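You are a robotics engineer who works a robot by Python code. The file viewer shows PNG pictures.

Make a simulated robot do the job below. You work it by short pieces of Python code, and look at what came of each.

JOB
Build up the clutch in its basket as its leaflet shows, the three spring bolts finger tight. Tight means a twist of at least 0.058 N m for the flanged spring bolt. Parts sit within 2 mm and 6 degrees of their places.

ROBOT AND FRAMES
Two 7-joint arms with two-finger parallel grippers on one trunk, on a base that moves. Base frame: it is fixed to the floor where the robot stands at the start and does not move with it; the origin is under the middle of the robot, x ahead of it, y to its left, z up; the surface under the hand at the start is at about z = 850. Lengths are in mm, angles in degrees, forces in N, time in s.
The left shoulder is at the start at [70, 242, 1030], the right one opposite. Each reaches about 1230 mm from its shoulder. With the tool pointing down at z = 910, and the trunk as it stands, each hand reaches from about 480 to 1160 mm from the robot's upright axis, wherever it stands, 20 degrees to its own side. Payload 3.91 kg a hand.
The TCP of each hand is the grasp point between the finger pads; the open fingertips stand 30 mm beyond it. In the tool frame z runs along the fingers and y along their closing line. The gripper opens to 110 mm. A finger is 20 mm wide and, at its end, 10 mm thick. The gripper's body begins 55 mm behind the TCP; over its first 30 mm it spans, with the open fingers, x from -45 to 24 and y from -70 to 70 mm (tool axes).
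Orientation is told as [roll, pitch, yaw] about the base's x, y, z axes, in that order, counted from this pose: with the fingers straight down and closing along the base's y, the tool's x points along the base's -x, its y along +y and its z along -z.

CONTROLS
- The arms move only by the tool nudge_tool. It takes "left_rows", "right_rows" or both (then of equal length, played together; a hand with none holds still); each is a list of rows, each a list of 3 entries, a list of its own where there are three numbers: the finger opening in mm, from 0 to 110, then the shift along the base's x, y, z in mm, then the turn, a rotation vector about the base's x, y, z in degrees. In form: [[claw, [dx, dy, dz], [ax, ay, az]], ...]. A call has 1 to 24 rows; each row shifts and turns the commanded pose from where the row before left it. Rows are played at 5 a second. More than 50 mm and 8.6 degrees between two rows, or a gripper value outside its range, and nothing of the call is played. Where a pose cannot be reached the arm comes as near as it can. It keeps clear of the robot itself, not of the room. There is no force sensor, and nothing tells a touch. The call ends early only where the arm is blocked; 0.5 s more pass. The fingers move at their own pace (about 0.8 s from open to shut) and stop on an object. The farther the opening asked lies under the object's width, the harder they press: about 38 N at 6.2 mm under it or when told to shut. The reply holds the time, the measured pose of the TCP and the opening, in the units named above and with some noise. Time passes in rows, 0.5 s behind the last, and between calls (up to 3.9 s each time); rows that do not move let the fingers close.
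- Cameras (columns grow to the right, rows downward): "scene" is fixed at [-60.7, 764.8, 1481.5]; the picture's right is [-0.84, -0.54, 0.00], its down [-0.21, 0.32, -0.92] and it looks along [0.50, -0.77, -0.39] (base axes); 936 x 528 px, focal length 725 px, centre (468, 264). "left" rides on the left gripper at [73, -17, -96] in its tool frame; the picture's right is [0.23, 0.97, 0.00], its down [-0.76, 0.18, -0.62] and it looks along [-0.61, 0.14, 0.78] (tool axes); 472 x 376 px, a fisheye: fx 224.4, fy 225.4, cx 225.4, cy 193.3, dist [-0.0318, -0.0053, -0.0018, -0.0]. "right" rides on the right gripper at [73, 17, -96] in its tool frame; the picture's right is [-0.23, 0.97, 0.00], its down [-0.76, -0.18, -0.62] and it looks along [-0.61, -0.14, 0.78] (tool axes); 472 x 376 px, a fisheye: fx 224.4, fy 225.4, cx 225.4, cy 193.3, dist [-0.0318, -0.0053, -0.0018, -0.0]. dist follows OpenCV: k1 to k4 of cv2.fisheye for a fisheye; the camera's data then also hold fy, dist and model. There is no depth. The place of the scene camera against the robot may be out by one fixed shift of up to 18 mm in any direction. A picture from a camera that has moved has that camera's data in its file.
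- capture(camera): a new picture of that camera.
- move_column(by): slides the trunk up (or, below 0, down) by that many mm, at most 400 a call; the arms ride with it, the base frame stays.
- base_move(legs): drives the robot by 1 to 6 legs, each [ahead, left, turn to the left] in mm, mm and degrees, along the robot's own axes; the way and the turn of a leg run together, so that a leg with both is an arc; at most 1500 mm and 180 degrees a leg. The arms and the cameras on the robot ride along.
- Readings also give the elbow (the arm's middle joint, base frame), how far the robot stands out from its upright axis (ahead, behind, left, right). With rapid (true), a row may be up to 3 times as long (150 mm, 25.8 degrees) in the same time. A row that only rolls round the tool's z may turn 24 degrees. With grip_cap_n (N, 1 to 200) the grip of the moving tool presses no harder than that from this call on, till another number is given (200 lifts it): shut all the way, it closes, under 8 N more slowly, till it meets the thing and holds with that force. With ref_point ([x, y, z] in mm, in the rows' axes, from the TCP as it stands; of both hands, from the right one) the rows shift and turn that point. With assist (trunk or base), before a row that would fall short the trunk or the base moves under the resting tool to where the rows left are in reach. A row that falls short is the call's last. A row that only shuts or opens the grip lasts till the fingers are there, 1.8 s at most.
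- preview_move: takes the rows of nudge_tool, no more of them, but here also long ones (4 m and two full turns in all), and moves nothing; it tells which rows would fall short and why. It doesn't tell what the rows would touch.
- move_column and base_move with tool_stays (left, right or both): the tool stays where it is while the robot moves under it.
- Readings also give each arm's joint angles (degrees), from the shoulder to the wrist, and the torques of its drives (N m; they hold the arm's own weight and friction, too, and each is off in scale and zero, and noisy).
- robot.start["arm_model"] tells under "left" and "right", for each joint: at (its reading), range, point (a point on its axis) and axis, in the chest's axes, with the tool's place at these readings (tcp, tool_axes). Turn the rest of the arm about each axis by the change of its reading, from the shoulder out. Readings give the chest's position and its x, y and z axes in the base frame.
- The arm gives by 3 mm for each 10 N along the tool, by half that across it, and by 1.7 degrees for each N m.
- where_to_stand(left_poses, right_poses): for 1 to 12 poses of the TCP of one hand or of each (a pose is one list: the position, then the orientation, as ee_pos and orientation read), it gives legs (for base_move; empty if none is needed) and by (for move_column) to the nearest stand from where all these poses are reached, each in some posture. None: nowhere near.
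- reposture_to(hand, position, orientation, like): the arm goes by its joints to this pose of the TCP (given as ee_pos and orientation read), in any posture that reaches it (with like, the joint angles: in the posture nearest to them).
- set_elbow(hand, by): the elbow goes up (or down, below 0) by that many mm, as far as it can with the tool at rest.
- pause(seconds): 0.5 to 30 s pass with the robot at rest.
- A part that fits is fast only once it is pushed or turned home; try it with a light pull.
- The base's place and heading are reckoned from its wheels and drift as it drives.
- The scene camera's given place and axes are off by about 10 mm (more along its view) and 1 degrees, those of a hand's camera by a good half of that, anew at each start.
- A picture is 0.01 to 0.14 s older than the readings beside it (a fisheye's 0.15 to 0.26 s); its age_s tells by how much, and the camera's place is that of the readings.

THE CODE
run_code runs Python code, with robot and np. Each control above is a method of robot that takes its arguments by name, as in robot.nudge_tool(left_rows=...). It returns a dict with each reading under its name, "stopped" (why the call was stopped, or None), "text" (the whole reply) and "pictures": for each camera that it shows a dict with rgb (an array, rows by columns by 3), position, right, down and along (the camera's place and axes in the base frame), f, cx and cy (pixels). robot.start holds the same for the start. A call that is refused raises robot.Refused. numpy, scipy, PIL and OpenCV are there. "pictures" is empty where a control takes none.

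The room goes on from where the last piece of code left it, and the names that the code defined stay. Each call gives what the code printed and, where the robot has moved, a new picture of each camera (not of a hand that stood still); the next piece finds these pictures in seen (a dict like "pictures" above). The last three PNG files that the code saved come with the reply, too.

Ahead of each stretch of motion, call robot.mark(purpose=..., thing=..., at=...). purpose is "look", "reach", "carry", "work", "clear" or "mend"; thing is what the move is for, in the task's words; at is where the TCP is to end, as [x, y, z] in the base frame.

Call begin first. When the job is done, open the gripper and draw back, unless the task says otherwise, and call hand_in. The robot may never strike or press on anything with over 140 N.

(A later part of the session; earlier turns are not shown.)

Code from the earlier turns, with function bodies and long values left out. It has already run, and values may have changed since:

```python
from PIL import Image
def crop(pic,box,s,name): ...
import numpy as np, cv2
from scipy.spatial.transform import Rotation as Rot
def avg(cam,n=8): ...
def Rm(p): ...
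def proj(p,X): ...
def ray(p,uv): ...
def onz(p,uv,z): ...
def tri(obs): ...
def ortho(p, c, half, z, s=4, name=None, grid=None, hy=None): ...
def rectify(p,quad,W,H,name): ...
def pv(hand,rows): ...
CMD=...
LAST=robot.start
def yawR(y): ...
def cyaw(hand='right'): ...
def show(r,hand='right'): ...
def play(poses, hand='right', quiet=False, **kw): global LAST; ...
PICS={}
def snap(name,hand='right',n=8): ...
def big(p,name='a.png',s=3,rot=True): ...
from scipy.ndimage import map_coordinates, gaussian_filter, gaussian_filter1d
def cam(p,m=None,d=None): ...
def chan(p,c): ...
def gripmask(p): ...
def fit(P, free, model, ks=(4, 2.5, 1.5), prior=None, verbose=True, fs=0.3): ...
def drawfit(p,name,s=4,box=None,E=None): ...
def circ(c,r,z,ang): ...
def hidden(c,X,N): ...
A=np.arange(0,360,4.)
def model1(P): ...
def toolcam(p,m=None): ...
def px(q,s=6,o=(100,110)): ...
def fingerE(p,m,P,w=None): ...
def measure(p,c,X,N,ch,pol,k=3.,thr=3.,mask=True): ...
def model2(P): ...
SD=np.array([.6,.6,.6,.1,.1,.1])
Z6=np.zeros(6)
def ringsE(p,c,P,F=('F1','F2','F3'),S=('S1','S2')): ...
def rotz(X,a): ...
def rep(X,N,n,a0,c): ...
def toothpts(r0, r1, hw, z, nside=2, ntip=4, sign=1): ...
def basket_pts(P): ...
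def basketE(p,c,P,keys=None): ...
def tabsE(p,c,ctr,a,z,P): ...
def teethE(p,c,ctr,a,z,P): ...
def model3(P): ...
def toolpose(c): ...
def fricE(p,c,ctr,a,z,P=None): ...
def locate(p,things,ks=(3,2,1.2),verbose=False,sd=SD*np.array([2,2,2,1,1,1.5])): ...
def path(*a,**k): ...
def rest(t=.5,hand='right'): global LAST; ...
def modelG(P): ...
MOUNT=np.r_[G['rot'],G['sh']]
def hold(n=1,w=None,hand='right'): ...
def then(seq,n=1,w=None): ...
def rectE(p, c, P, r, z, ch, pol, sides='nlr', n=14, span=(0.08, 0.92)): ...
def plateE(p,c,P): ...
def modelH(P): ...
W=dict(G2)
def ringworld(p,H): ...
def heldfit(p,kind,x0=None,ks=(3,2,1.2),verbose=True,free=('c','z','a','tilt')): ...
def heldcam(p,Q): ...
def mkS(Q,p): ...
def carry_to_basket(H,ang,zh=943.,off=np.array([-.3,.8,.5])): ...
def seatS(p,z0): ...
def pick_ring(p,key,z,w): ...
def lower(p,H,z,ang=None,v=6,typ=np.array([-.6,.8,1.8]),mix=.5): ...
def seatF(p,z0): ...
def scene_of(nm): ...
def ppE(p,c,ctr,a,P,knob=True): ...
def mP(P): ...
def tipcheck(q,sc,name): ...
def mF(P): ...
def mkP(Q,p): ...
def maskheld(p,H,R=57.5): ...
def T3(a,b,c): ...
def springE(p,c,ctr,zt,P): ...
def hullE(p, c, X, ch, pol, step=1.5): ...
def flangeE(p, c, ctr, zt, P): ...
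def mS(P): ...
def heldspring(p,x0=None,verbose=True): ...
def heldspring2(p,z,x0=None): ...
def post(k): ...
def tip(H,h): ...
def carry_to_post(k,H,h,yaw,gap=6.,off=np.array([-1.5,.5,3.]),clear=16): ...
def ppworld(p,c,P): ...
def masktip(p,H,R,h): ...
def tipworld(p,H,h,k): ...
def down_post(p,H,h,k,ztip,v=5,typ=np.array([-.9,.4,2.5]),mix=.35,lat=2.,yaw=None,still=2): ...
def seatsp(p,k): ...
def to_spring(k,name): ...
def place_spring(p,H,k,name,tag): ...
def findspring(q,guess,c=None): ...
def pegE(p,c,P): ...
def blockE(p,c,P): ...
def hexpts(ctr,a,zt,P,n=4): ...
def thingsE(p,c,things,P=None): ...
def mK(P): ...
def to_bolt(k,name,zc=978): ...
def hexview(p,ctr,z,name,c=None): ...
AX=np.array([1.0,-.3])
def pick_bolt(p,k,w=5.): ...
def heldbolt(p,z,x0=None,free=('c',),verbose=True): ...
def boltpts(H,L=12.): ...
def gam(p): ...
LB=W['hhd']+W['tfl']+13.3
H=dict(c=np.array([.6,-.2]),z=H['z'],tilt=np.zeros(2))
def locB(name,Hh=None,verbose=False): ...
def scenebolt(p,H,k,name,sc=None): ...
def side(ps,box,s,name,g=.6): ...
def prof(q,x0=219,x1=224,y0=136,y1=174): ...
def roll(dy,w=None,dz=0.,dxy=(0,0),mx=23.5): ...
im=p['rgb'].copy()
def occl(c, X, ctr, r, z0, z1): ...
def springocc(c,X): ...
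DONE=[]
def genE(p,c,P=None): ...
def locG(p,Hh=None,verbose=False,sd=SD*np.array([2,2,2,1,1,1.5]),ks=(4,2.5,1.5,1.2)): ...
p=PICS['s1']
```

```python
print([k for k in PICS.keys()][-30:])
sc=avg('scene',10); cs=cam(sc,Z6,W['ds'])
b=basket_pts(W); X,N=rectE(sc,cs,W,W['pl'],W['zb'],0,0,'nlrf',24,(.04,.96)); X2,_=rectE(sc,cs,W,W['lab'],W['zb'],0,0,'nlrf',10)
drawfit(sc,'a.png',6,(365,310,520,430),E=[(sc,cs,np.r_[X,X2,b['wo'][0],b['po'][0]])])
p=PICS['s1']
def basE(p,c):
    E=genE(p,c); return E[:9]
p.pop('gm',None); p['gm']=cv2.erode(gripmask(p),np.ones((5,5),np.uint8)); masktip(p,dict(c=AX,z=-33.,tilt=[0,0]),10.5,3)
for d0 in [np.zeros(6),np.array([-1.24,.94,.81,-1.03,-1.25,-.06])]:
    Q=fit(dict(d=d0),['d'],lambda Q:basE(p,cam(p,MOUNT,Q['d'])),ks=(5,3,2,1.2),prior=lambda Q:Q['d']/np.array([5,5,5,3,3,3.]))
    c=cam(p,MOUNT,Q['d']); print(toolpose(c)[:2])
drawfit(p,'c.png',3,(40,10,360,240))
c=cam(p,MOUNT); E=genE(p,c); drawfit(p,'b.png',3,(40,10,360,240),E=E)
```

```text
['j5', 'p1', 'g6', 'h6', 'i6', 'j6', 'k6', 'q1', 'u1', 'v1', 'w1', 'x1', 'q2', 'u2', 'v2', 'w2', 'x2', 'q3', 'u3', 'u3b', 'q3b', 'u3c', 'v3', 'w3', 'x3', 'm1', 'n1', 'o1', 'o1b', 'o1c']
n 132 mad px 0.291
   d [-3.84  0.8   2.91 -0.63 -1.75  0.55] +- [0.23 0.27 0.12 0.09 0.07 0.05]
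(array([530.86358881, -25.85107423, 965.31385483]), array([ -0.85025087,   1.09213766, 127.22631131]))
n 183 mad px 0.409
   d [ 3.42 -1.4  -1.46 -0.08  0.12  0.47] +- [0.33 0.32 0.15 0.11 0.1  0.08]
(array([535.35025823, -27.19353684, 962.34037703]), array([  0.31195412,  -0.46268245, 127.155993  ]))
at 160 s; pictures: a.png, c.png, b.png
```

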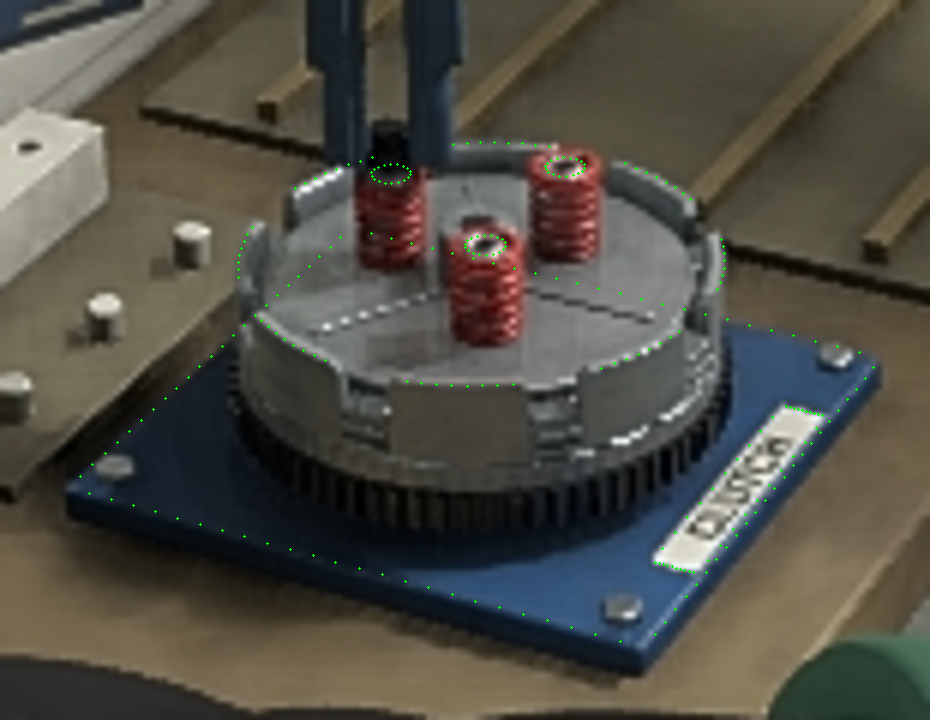

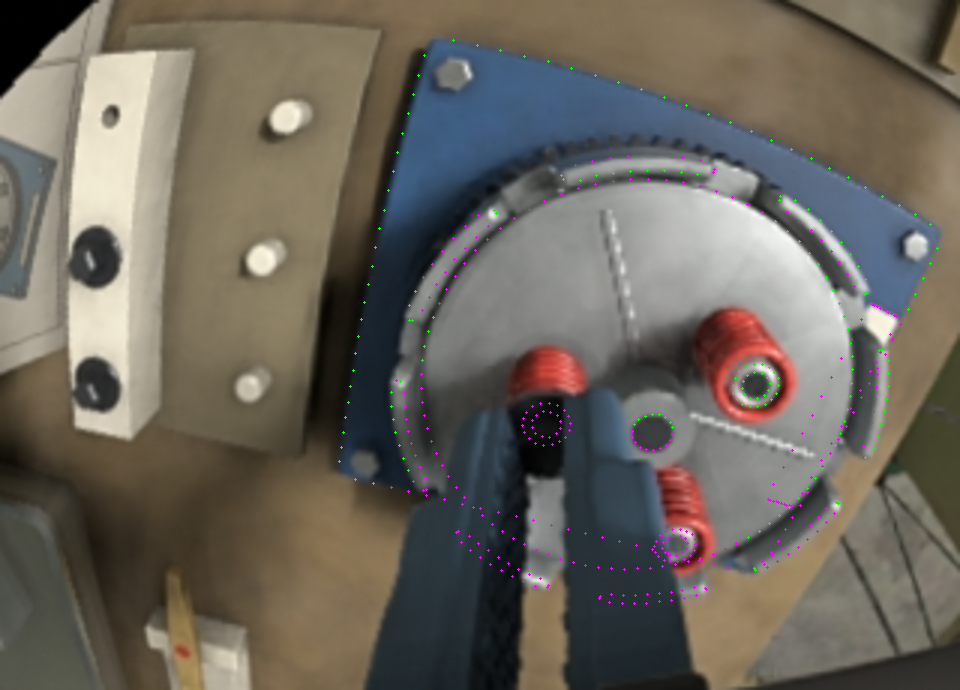

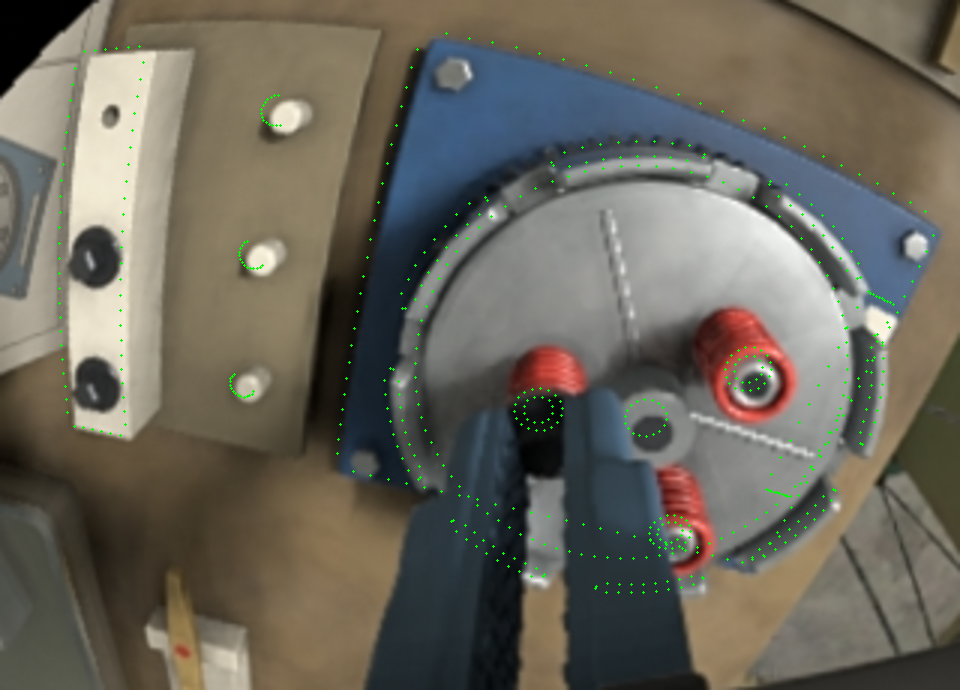

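```python
SC={'s1':sc}
def unwind(dy=300,w=24,dz=1.5,dxy=(0,0)):
    c=CMD['right']; c0=c['p'].copy(); y0=cyaw(); c1=c0+np.r_[dxy,dz]
    seq=[(c0,y0,w),(c1,y0+8,w)]; n=int(np.ceil((dy-8)/23.5+.45)); wt=np.ones(n); wt[-1]=.55
    return seq+[(c1,y0+8+(dy-8)*t,w) for t in np.cumsum(wt)/wt.sum()]
play(then(unwind(),2))
p=snap('r1'); SC['r1']=avg('scene',10)
def locH(p,guess=None,verbose=False,hold=True):
    p.pop('gm',None); p['gm']=cv2.erode(gripmask(p),np.ones((3,3),np.uint8)); gm=p['gm'].copy()
    c=heldcam(p,dict(c=AX,z=-33.,tilt=[0,0])); X,_=circ((0,0),12.5,0,A); X2,_=circ((0,0),12.5,-5,A); X3,_=circ((0,0),8,9,A)
    cv2.fillConvexPoly(gm,cv2.convexHull(proj(c,np.r_[X,X2,X3]).round().astype(np.int32)),1); p['gm']=gm
    t0=toolpose(cam(p,MOUNT))[0]; best=None
    for g in [t0,p['cmd']+[-.6,0,2.6]]+([] if guess is None else [guess]):
        Q=fit(dict(d=np.r_[g-t0,0,0,0]),['d'],lambda Q:genE(p,cam(p,MOUNT,Q['d']))[:7]+genE(p,cam(p,MOUNT,Q['d']))[7:9],ks=(3,2,1.2),prior=lambda Q:Q['d']/np.array([3,3,3,.15,.15,.3]),verbose=False)
        n=sum(m[2].sum() for m in fit.last[1])
        if verbose: print(n,np.round(toolpose(cam(p,MOUNT,Q['d']))[0],2))
        if best is None or n>best[0]: best=(n,Q,fit.last)
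    n,Q,fit.last=best
    p['d']=Q['d']; p['c']=c=cam(p,MOUNT,Q['d']); pos,e,_=toolpose(c); p['tp']=pos; p['te']=e
    print('n',n,'d',np.round(Q['d'],2),'tool',np.round(pos,2),np.round(e,2),'true-cmd',np.round(pos-p['cmd'],2),round((e[2]-p['cyaw']+180)%360-180,2),'true-read',np.round(pos-p['ee'],2))
    return p
for n in ['i3','s1','r1']: locH(PICS[n],verbose=True)
crop(p,(160,90,280,210),7.5,'b.png')
u=proj(cs,np.r_[post('C'),930]).astype(int); side([SC['s1'],SC['r1']],(u[0]-15,u[1]-18,u[0]+15,u[1]+18),18,'a.png')
```

```text
t 164.1 stop None pos [533.9, -26.6, 965.2] ori [0.1, 0.1, 67.1] w 24.1 | cmd [535.28 -27.47 961.09] 67.0
   q [101.1, 35.5, -84.7, 128.7, -76.0, 93.5, -153.2] tau [40.79, -0.56, 19.55, -4.1, 0.21, -0.2, 0.02] chest [10.8, 1.5, 1028.2]
257 [535.19 -27.46 963.92]
258 [535.19 -27.46 963.92]
n 258 d [ 0.16 -1.4  -0.16  0.    0.2   0.  ] tool [535.19 -27.46 963.92] [ 0.22 -0.18 66.95] true-cmd [-0.09  0.01  4.33] -0.05 true-read [-0.01 -1.06 -0.48]
122 [531.14 -25.56 965.39]
181 [535.25 -27.19 962.31]
n 181 d [ 3.17 -1.41 -1.46 -0.08  0.06  0.43] tool [535.25 -27.19 962.31] [  0.26  -0.43 127.11] true-cmd [-0.04  0.28  2.72] 0.11 true-read [ 1.85 -0.09 -0.69]
253 [535.59 -27.73 963.68]
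253 [535.59 -27.73 963.68]
n 253 d [ 2.5  -0.69  0.07  0.02  0.31  0.16] tool [535.59 -27.73 963.68] [ 0.32  0.16 67.33] true-cmd [ 0.31 -0.25  2.59] 0.33 true-read [ 1.69 -1.13 -1.52]
at 164 s; pictures: scene, right, b.png, a.png
```

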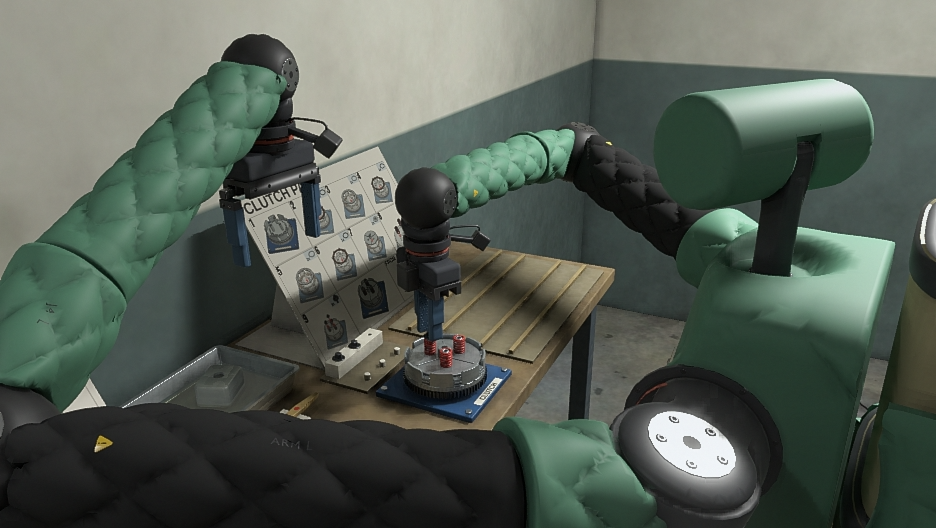

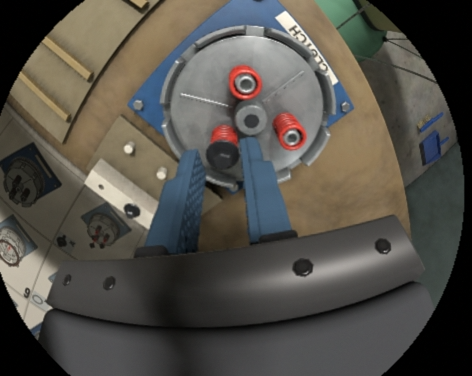

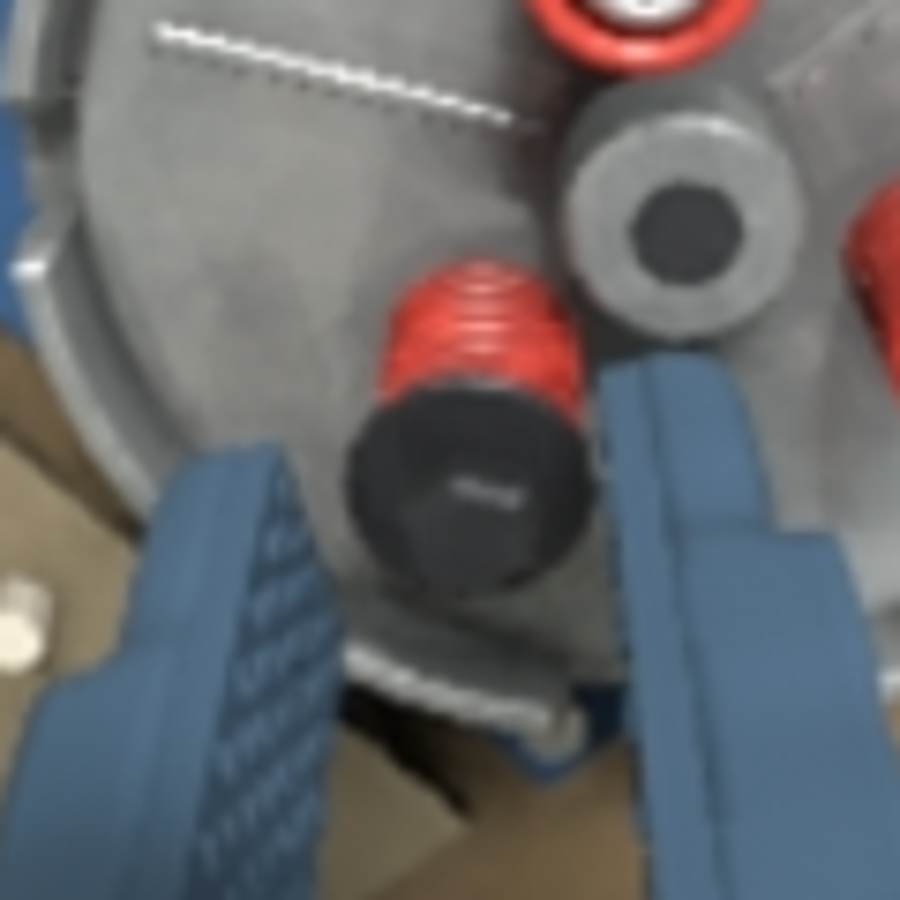

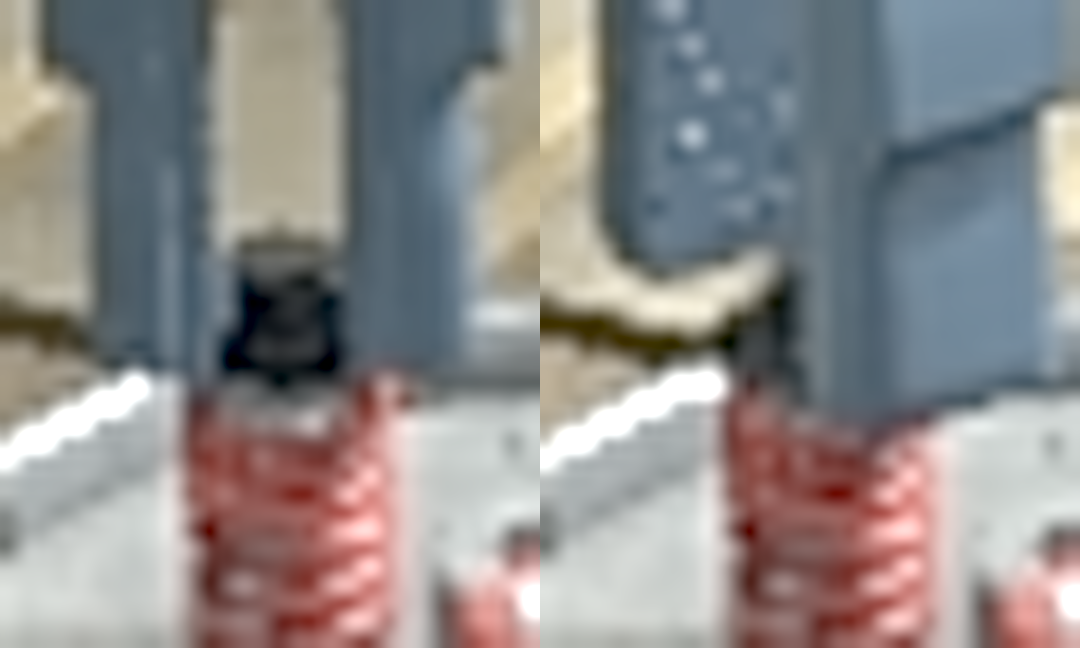

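```python
def boltz(p,k,z0=937.,free=('z',),verbose=False):
    gm0=p.pop('gm',None); p['gm']=cv2.erode(gripmask(p),np.ones((6,6),np.uint8))
    def mk(Q):
        c=p['c']; ctr=Q['c']; d=c['position'][:2]-ctr; a0=np.degrees(np.arctan2(d[1],d[0])); zf=Q['z']-W['hhd']
        X,N=circ(ctr,Q['r'],zf-W['tfl'],a0+np.linspace(-85,85,36)); X2,N2=circ(ctr,Q['r'],zf,a0+180+np.r_[np.linspace(-85,-45,10),np.linspace(45,85,10)])
        return [(p,c,X,N,'gray',1),(p,c,X2,N2,'gray',1)]
    Q=fit(dict(c=post(k),z=z0,r=W['rfl']),list(free),mk,ks=(3,2,1.2),verbose=verbose); p['gm']=gm0
    print('head top',np.round(Q['z'],2),'flange bottom',np.round(Q['z']-W['hhd']-W['tfl'],2),'off',np.round(Q['c']-post(k),2),'r',np.round(Q['r'],2)); return Q
p=PICS['r1']; Q=boltz(p,'C',verbose=True); drawfit(p,'b.png',18,(198,128,248,178)); Q2=boltz(p,'C',free=('z','c'),verbose=True)
hexview(p,post('C'),float(Q['z']),'a.png')
```

```text
n 42 mad px 0.611
   z 939.01 +- [0.31]
head top 939.01 flange bottom 930.4 off [0. 0.] r 10.13
n 50 mad px 0.269
   z 939.12 +- [0.38]
   c [535.11 -27.48] +- [0.14 0.17]
head top 939.12 flange bottom 930.5 off [ 0.13 -0.32] r 10.13
at 164 s; pictures: b.png, a.png
```

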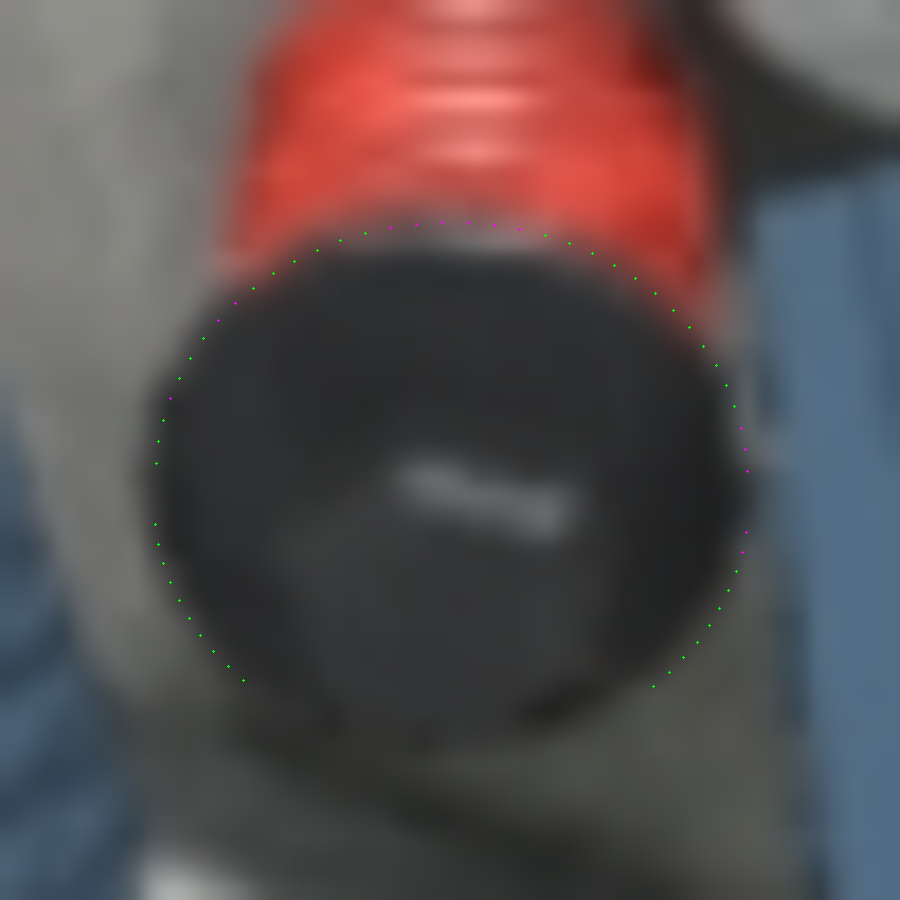

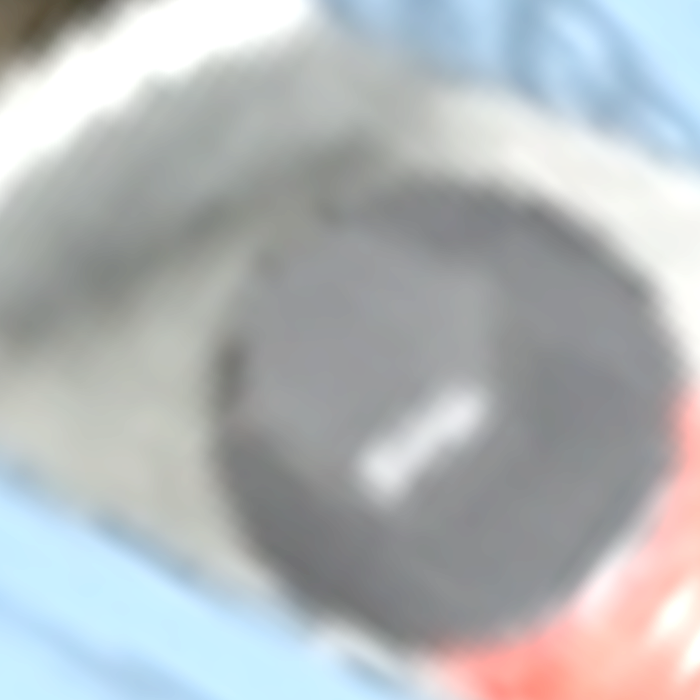

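```python
print(prof(PICS['i3'])); print(prof(PICS['r1']))
def colprof(q,k='C',zs=np.arange(918,950,.5),half=1.5):
    # brightness along the near silhouette line of the flange and head axis, as a function of z
    c=q['c']; ctr=post(k); d=c['position'][:2]-ctr; d/=np.linalg.norm(d); t=np.array([-d[1],d[0]])
    out=[]
    for r in (10.13,5.5):
        v=0
        for s in np.linspace(-half,half,5):
            X=np.c_[np.tile(ctr+d*r+t*s,(len(zs),1)),zs]; uv=proj(c,X); v=v+map_coordinates(chan(q,'gray'),[uv[:,1],uv[:,0]],order=3)/5
        out.append(v)
    return zs,out
from PIL import ImageDraw
def plot(curves,name,xr,yr):
    im=Image.new('RGB',(1000,600),'white'); D=ImageDraw.Draw(im); cols=['red','blue','green','black','orange','purple','cyan','brown']
    fx=lambda x:(x-xr[0])/(xr[1]-xr[0])*1000; fy=lambda y:600-(y-yr[0])/(yr[1]-yr[0])*600
    for x in np.arange(np.ceil(xr[0]),xr[1]): D.line([fx(x),0,fx(x),600],fill=(225,225,225)); D.text((fx(x)+2,588),str(int(x)),fill='black')
    for i,(x,y,l) in enumerate(curves): D.line([(fx(a),fy(b)) for a,b in zip(x,y)],fill=cols[i%8],width=2); D.text((900,10+14*i),l,fill=cols[i%8])
    im.save(name)
locH(PICS['i2'])
cv=[]
for n in ['i2','i3','r1']:
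    zs,o=colprof(PICS[n],zs=np.arange(918,950,.1)); cv+=[(zs,o[0],n+' flange'),(zs,o[1],n+' head')]
plot(cv,'a.png',(922,946),(20,140))
side([PICS['i3'],PICS['r1']],(200,128,244,178),12,'b.png')
```

```text
[136 119 121 114 108  98  54  37  39  39  39  39  38  37  37  39  41  54
  75  80  63  46  41  41  41  41  41  41  40  39  39  39  39  40  41  38
  38  40]
[135 120 115 105  95  86  56  46  47  48  47  46  44  43  45  47  50  66
  88  86  70  58  55  54  54  54  54  53  52  52  52  52  50  51  56  51
  45  44]
n 259 d [ 0.52 -0.12 -0.15 -0.01  0.25 -0.01] tool [534.81 -27.51 967.07] [ 0.19 -0.13 66.92] true-cmd [-0.57 -0.24  2.47] -0.08 true-read [ 0.61 -1.11 -0.73]
at 164 s; pictures: a.png, b.png
```

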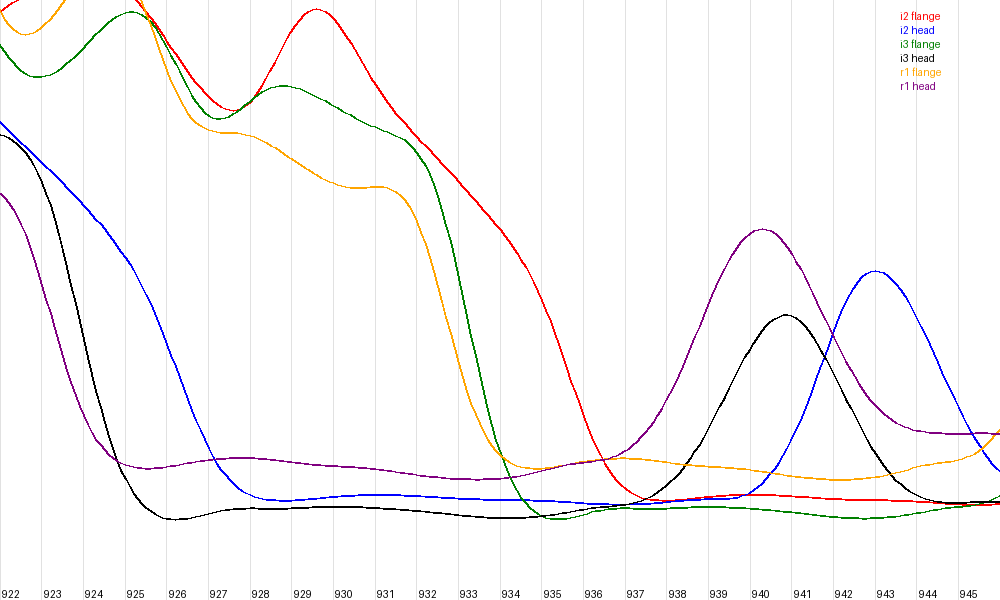

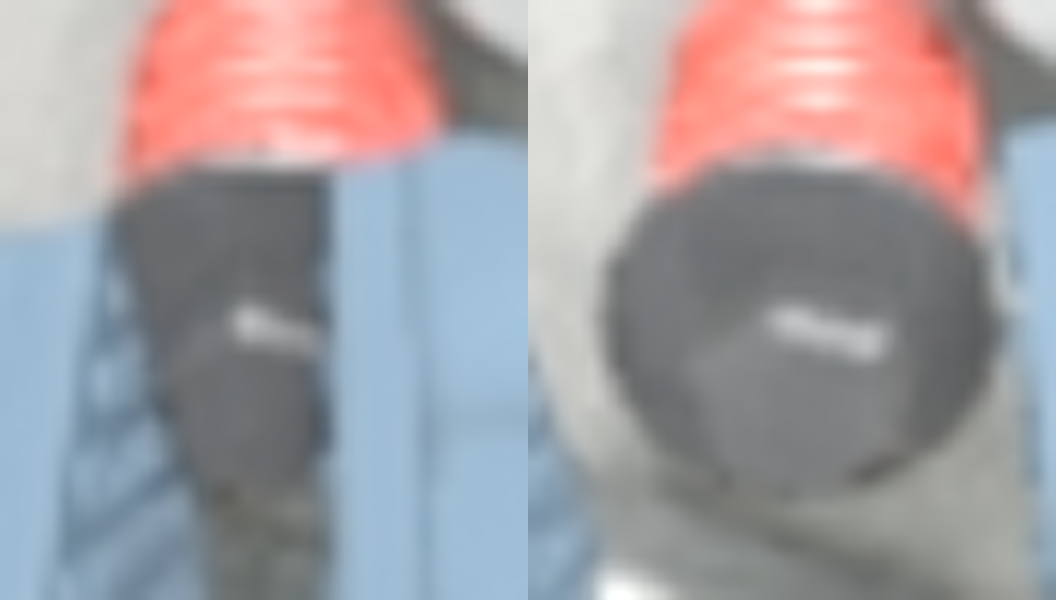

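```python
def stroke(dy=-300,w=5,dz=-2.,dxy=(0,0),grip=True):
    c=CMD['right']; c0=c['p'].copy(); y0=cyaw(); c1=c0+np.r_[dxy,dz]; a=abs(dy); sg=np.sign(dy)
    seq=([(c0,y0,w)] if grip else [])+[(c1,y0+8*sg,w)]; n=int(np.ceil((a-8)/23.5+.45)); wt=np.ones(n); wt[-1]=.55
    return seq+[(c1,y0+sg*(8+(a-8)*t),w) for t in np.cumsum(wt)/wt.sum()]
def sceneprof(sc,k,zs=np.arange(925,946,.1)):
    ctr=post(k); d=cs['position'][:2]-ctr; d/=np.linalg.norm(d); t=np.array([-d[1],d[0]]); v=0
    for s in np.linspace(-3,3,7):
        X=np.c_[np.tile(ctr-d*4.9+t*s,(len(zs),1)),zs]; uv=proj(cs,X); v=v+map_coordinates(chan(sc,'gray'),[uv[:,1],uv[:,0]],order=3)/7
    return zs,v
def sceneshow(names,k,name='a.png'):
    u=proj(cs,np.r_[post(k),930]).astype(int); side([SC[n] for n in names],(u[0]-11,u[1]-16,u[0]+11,u[1]+14),int(min(20,1300/22/len(names))),name)
play(then(stroke(dxy=(-.4,0)),2))
p=snap('s2'); SC['s2']=avg('scene',10); locH(p,guess=np.r_[post('C'),962])
sceneshow(['s1','s2'],'C'); plot([sceneprof(SC[n],'C')+(n,) for n in ['s1','s2']],'c.png',(925,946),(0,140))
side([PICS['s1'],PICS['s2']],(200,128,244,178),12,'b.png'); print(prof(PICS['s1'])); print(prof(p))
```

```text
t 168.1 stop None pos [533.9, -27.6, 963.5] ori [-0.1, 0.1, 126.7] w 10.3 | cmd [534.88 -27.47 959.09] -233.0
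   q [128.3, 31.8, -113.6, 128.8, -65.5, 69.9, 139.3] tau [34.98, -4.12, 15.42, -5.55, 0.53, -0.08, 0.23] chest [9.0, 0.3, 1028.3]
n 188 d [ 1.98 -1.37 -0.67  0.16  0.11  0.24] tool [535.16 -27.39 961.86] [-8.0000e-02 -1.8000e-01  1.2693e+02] true-cmd [0.28 0.08 2.77] -0.07 true-read [ 1.26  0.21 -1.64]
[ 88  86  87  78  66  52  27  18  18  16  15  13  12  12  15  17  19  20
  18  16  12   8   8   8   8   9  10  10  11  11  11  11  23  59 106 117
 121 123]
[ 79  71  75  70  61  51  27  17  16  15  13  12  11  10  10  12  14  15
  14  11   9   8   8   8   8   8  10  11  11  11  10  11  23  59 106 112
 114 119]
at 168 s; pictures: scene, right, a.png, c.png, b.png
```

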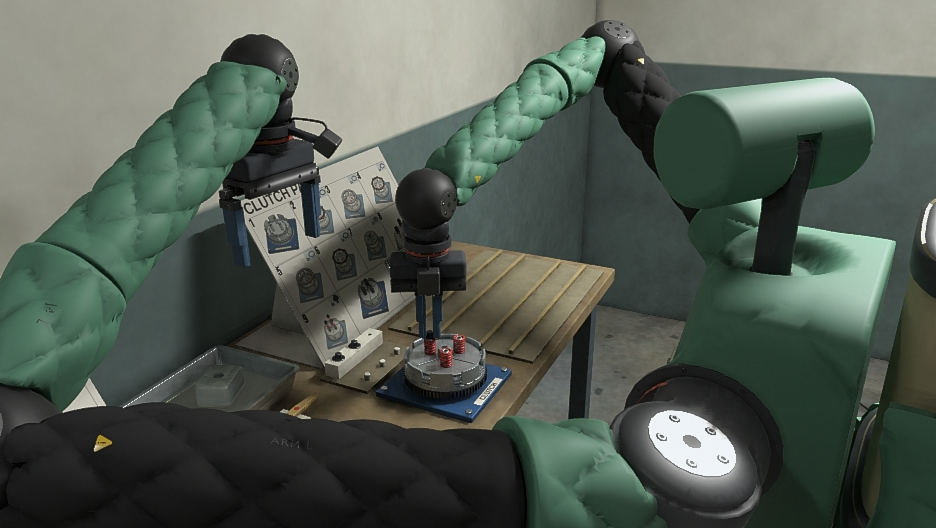

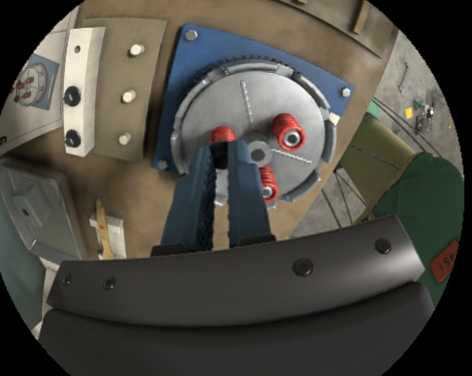

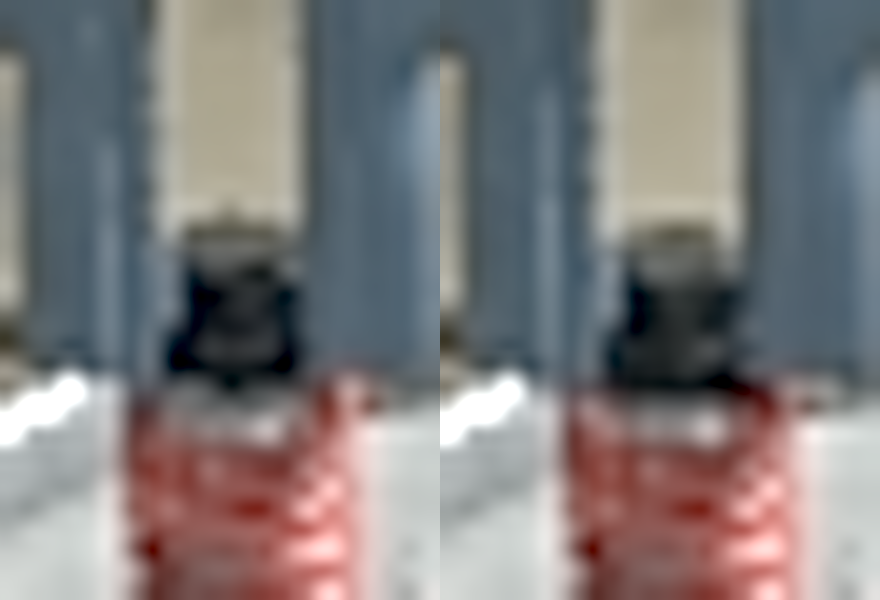

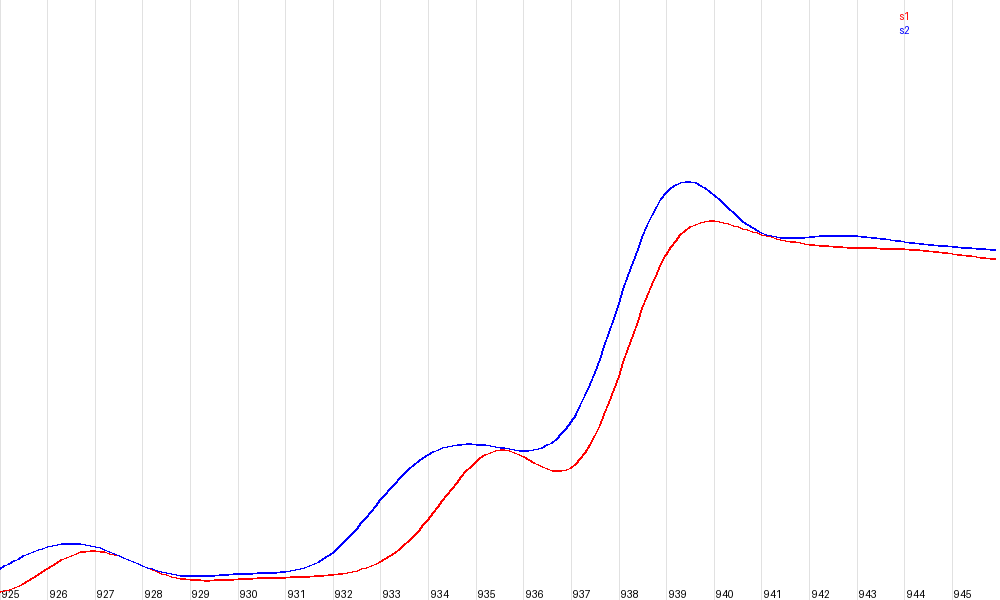

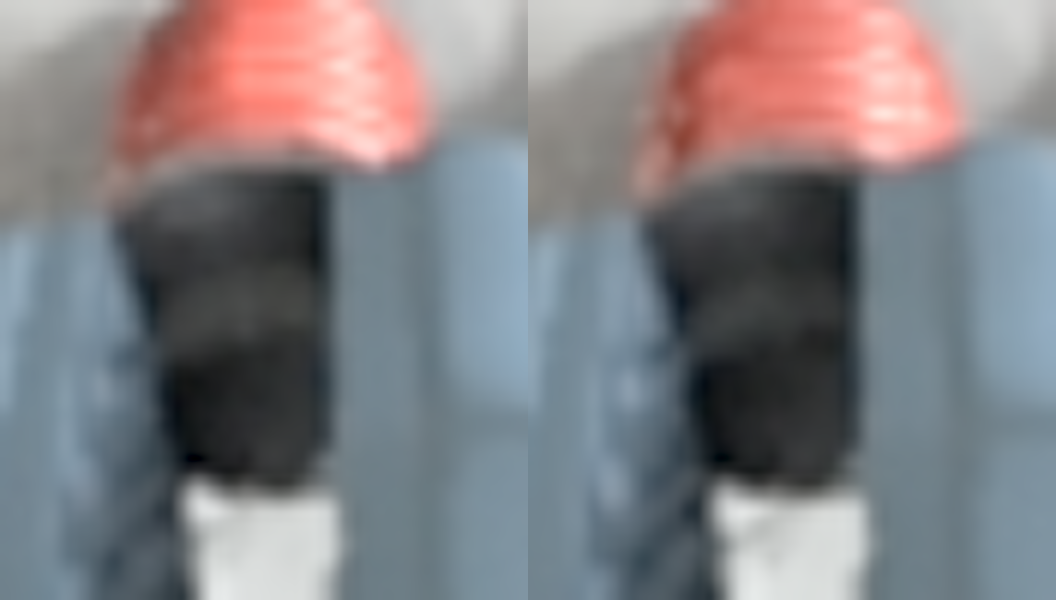

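```python
def headz(p,k):
    zs,o=colprof(p,k,zs=np.arange(922,946,.05)); h=o[1]; m=zs>932.5; i=np.argmax(np.where(m,h,0)); f=gaussian_filter1d(o[0],4,order=1); j=np.argmin(np.where(zs>926,f,0))
    return round(zs[i],2),round(zs[j],2)
print(headz(PICS['i3'],'C'),headz(PICS['r1'],'C'))
play(then(unwind(dz=1.2),1))
p=snap('r2'); locH(p); Q=boltz(p,'C',free=('z',)); print(headz(p,'C'))
off=post('C')-p['tp'][:2]; print('off',off)
side([PICS['r1'],PICS['r2']],(200,128,244,178),12,'b.png')
if np.linalg.norm(off-[-.3,.3])<1.0 and p['tp'][2]>961.8:
    play(then(stroke(),2))
    p=snap('s3'); SC['s3']=avg('scene',10); locH(p,guess=np.r_[post('C'),961])
    sceneshow(['s1','s2','s3'],'C'); plot([sceneprof(SC[n],'C')+(n,) for n in ['s1','s2','s3']],'c.png',(925,946),(0,140)); print(prof(p))
```

```text
(np.float64(940.85), np.float64(933.2)) (np.float64(940.3), np.float64(932.7))
t 172.0 stop None pos [533.3, -27.0, 963.1] ori [0.1, 0.1, 67.1] w 24.4 | cmd [534.88 -27.47 960.29] 67.0
   q [101.2, 35.5, -84.8, 128.6, -75.9, 93.4, -153.0] tau [38.91, -1.32, 19.17, -3.41, 0.12, -0.11, -0.09] chest [9.7, 0.7, 1026.5]
n 252 d [ 0.35 -2.76 -0.47  0.03  0.21  0.16] tool [534.65 -28.33 963.03] [ 0.4   0.15 67.2 ] true-cmd [-0.23 -0.85  2.74] 0.2 true-read [ 1.35 -1.33 -0.07]
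head top 937.61 flange bottom 928.99 off [0. 0.] r 10.13
(np.float64(939.2), np.float64(931.55))
off [0.33054229 1.17134581]
at 172 s; pictures: scene, right, b.png
```

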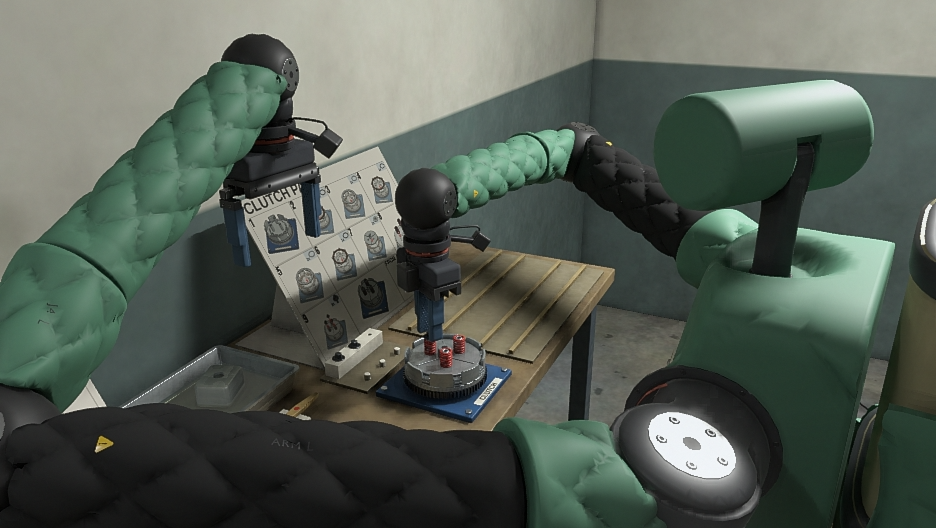

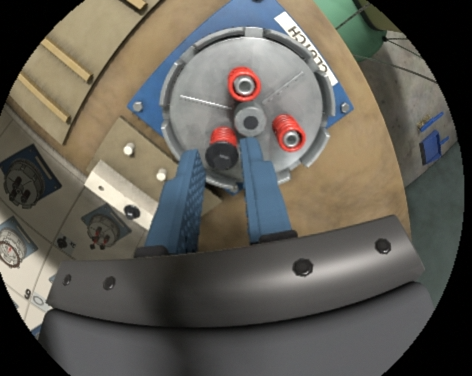

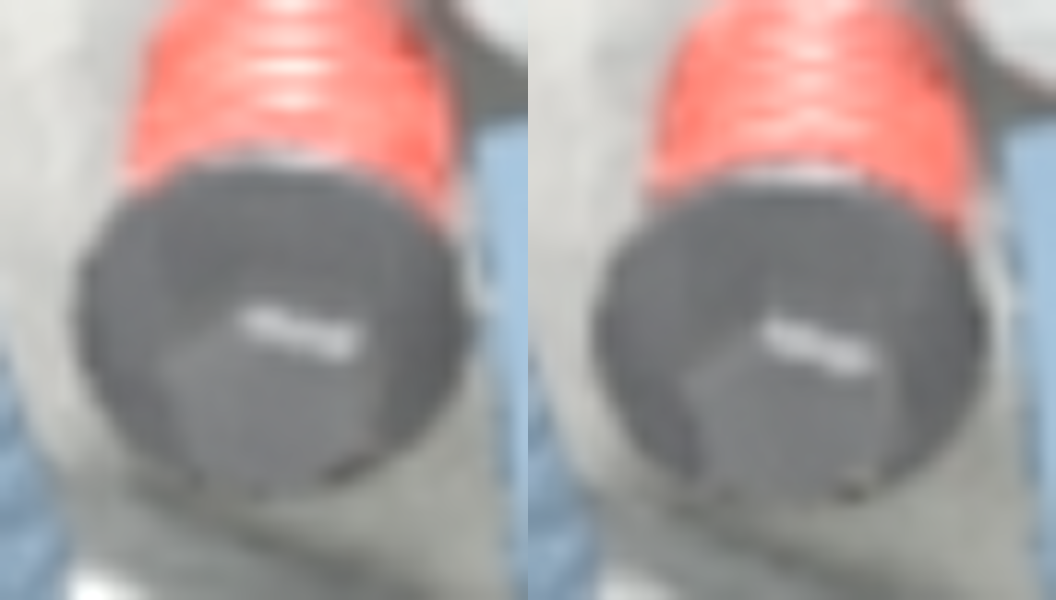

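```python
def inTool(p,k,z=-29.):
    R=Rot.from_euler('xyz',p['te'],degrees=True); v=R.inv().apply(np.r_[post(k),p['tp'][2]+z]-p['tp']); print('bolt in tool',np.round(v[:2],2)); return v[:2]
inTool(PICS['i3'],'C');inTool(PICS['s1'],'C');inTool(PICS['r1'],'C');inTool(PICS['s2'],'C');inTool(p,'C')
play(then(stroke(dxy=(.2,.2)),1))
p=snap('s3'); SC['s3']=avg('scene',10); locH(p,guess=np.r_[post('C'),961]); inTool(p,'C'); print(prof(p))
if LAST['right_width']<10.6:
    play(then(unwind(dz=1.2),1))
    p=snap('r3'); locH(p); Q=boltz(p,'C',free=('z',)); print(headz(p,'C')); inTool(p,'C')
    side([PICS['r2'],PICS['r3']],(200,128,244,178),12,'b.png')
sceneshow(['s1','s2','s3'],'C'); plot([sceneprof(SC[n],'C')+(n,) for n in ['s1','s2','s3']],'c.png',(925,946),(0,140))
```

```text
bolt in tool [0.1 0.2]
bolt in tool [-0.03  0.05]
bolt in tool [0.37 0.62]
bolt in tool [0.21 0.04]
bolt in tool [ 1.28 -0.05]
t 175.9 stop None pos [534.0, -27.2, 963.0] ori [0.1, -0.2, 126.9] w 10.2 | cmd [535.08 -27.27 958.29] -233.0
   q [127.4, 32.2, -112.9, 128.7, -65.6, 70.5, 139.1] tau [36.73, -4.55, 16.94, -4.94, 0.28, -0.09, 0.11] chest [9.5, 0.0, 1030.1]
n 173 d [ 4.58 -1.29 -2.04  0.19  0.18  2.32] tool [535.79 -28.04 960.98] [ 7.0000e-02 -6.0000e-01  1.2913e+02] true-cmd [ 0.71 -0.77  2.69] 2.13 true-read [ 1.79 -0.84 -2.02]
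bolt in tool [0.89 0.03]
[ 82  86  78  72  65  53  41  21   8   8   8   8   7   8  10  13  16  19
  19  16  12   9   7   6   7   7   8   8   9   9   9   9  12  32  68  96
 110 115]
t 179.9 stop None pos [534.2, -27.7, 962.5] ori [0.2, 0.2, 66.9] w 24.2 | cmd [535.08 -27.27 959.49] 67.0
   q [100.5, 35.5, -84.5, 128.8, -76.3, 93.7, -152.9] tau [38.86, -1.82, 18.94, -4.32, -0.04, -0.06, -0.13] chest [10.5, 1.3, 1029.3]
n 251 d [ 0.31 -0.73 -1.39  0.13  0.28 -0.46] tool [534.22 -28.35 961.61] [ 0.45  0.21 66.54] true-cmd [-0.86 -1.08  2.12] -0.46 true-read [ 0.02 -0.65 -0.89]
head top 937.34 flange bottom 928.73 off [0. 0.] r 10.13
(np.float64(938.7), np.float64(926.35))
bolt in tool [ 1.5  -0.45]
at 180 s; pictures: scene, b.png, a.png, c.png
```

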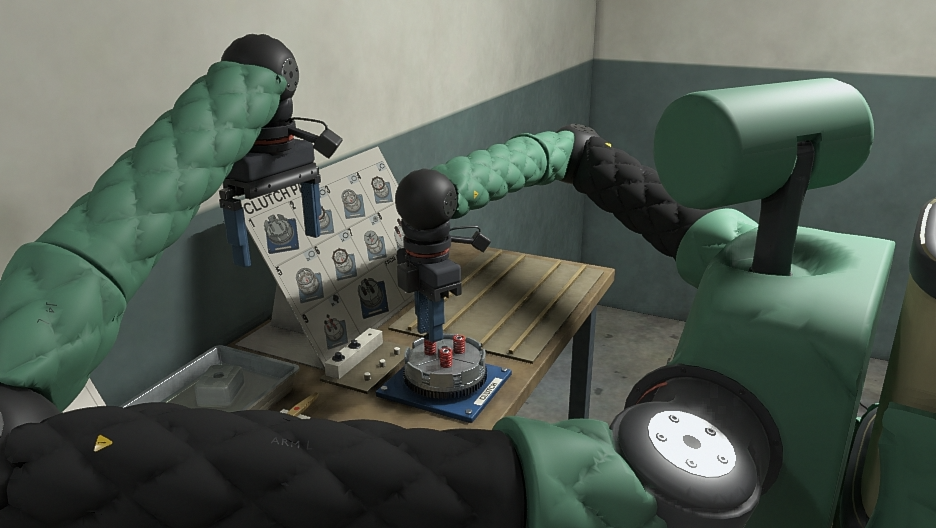

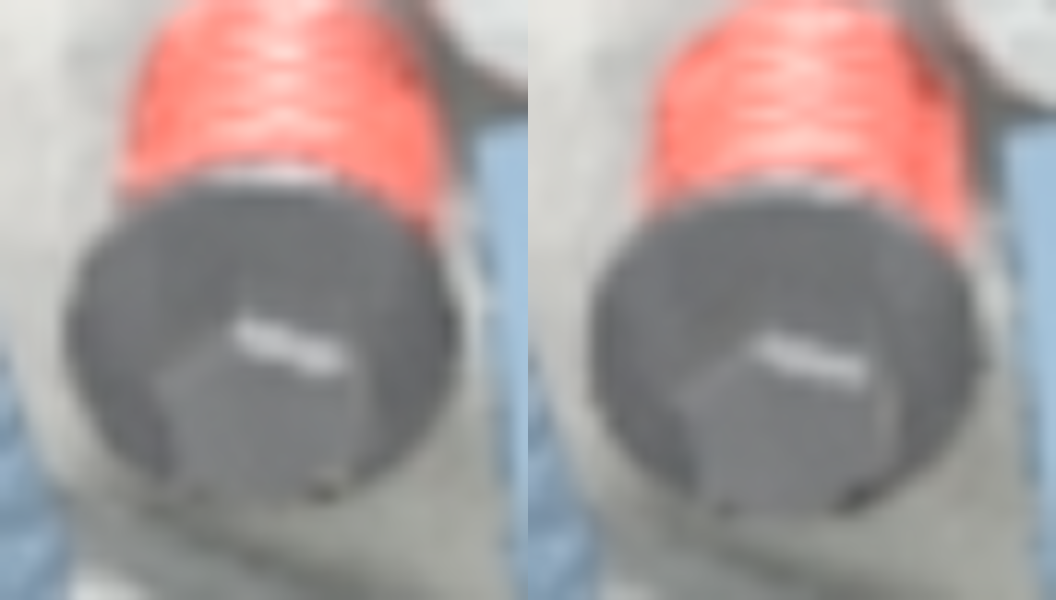

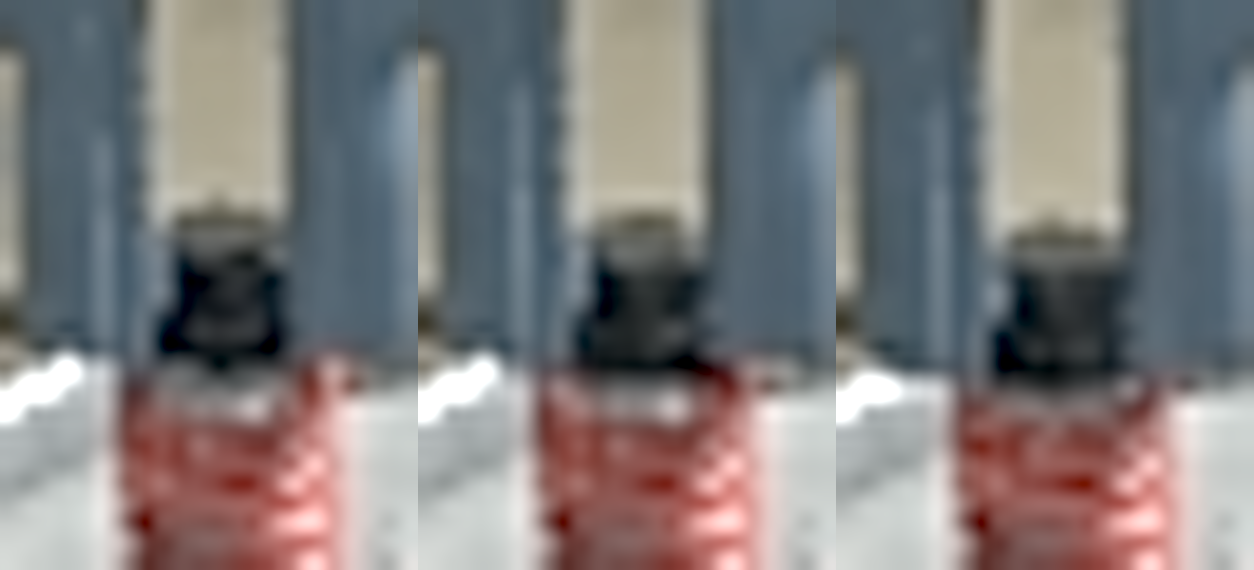

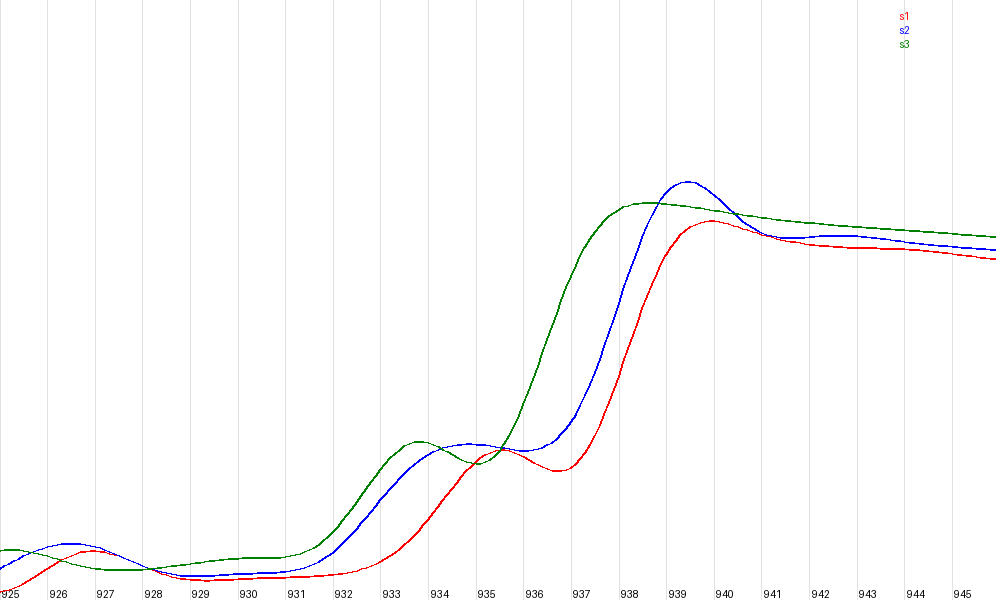

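```python
play(then(stroke(dxy=(.15,.3),dz=-1.8),2))
p=snap('s4'); SC['s4']=avg('scene',10); locH(p,guess=np.r_[post('C'),960]); inTool(p,'C'); print(prof(p))
if LAST['right_width']<10.6:
    play(then(unwind(dz=1.2),2))
    p=snap('r4'); locH(p); Q=boltz(p,'C',free=('z',)); print(headz(p,'C')); inTool(p,'C')
    side([PICS['r3'],PICS['r4']],(200,128,244,178),12,'b.png')
nm=['s1','s2','s3','s4']; sceneshow(nm,'C'); plot([sceneprof(SC[n],'C')+(n,) for n in nm],'c.png',(925,946),(0,140))
```

```text
t 183.6 stop None pos [534.7, -25.5, 961.7] ori [-0.1, 0.1, 126.7] w 10.0 | cmd [535.23 -26.97 957.69] -233.0
   q [126.7, 32.3, -112.3, 128.9, -66.5, 71.0, 139.9] tau [34.39, -5.13, 15.42, -4.18, 0.5, 0.04, 0.11] chest [8.5, 0.9, 1029.3]
n 181 d [ 2.84 -1.8  -1.64  0.09  0.36  0.99] tool [535.46 -27.7  959.86] [ 3.0000e-02 -2.7000e-01  1.2779e+02] true-cmd [ 0.23 -0.72  2.16] 0.79 true-read [ 0.76 -2.2  -1.84]
bolt in tool [0.59 0.03]
[ 73  75  73  68  61  50  35  23  17  14  13  12  10  10  11  15  17  19
  19  15  11   9   7   6   6   7   8   9   9  10  10  10  12  33  70  97
 107 108]
t 187.6 stop None pos [533.7, -26.3, 962.6] ori [0.1, 0.0, 67.0] w 24.4 | cmd [535.23 -26.97 958.89] 67.0
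   q [100.0, 35.5, -83.9, 128.8, -76.6, 94.0, -152.8] tau [39.7, -1.3, 18.92, -3.92, 0.04, -0.12, -0.15] chest [9.7, 0.7, 1028.3]
n 253 d [ 2.02 -1.61  0.02 -0.03  0.27 -0.07] tool [534.69 -27.83 960.88] [ 0.34  0.11 66.84] true-cmd [-0.54 -0.85  1.99] -0.16 true-read [ 0.99 -1.53 -1.72]
head top 936.31 flange bottom 927.7 off [0. 0.] r 10.13
(np.float64(937.6), np.float64(929.95))
bolt in tool [ 0.79 -0.18]
at 188 s; pictures: scene, b.png, a.png, c.png
```

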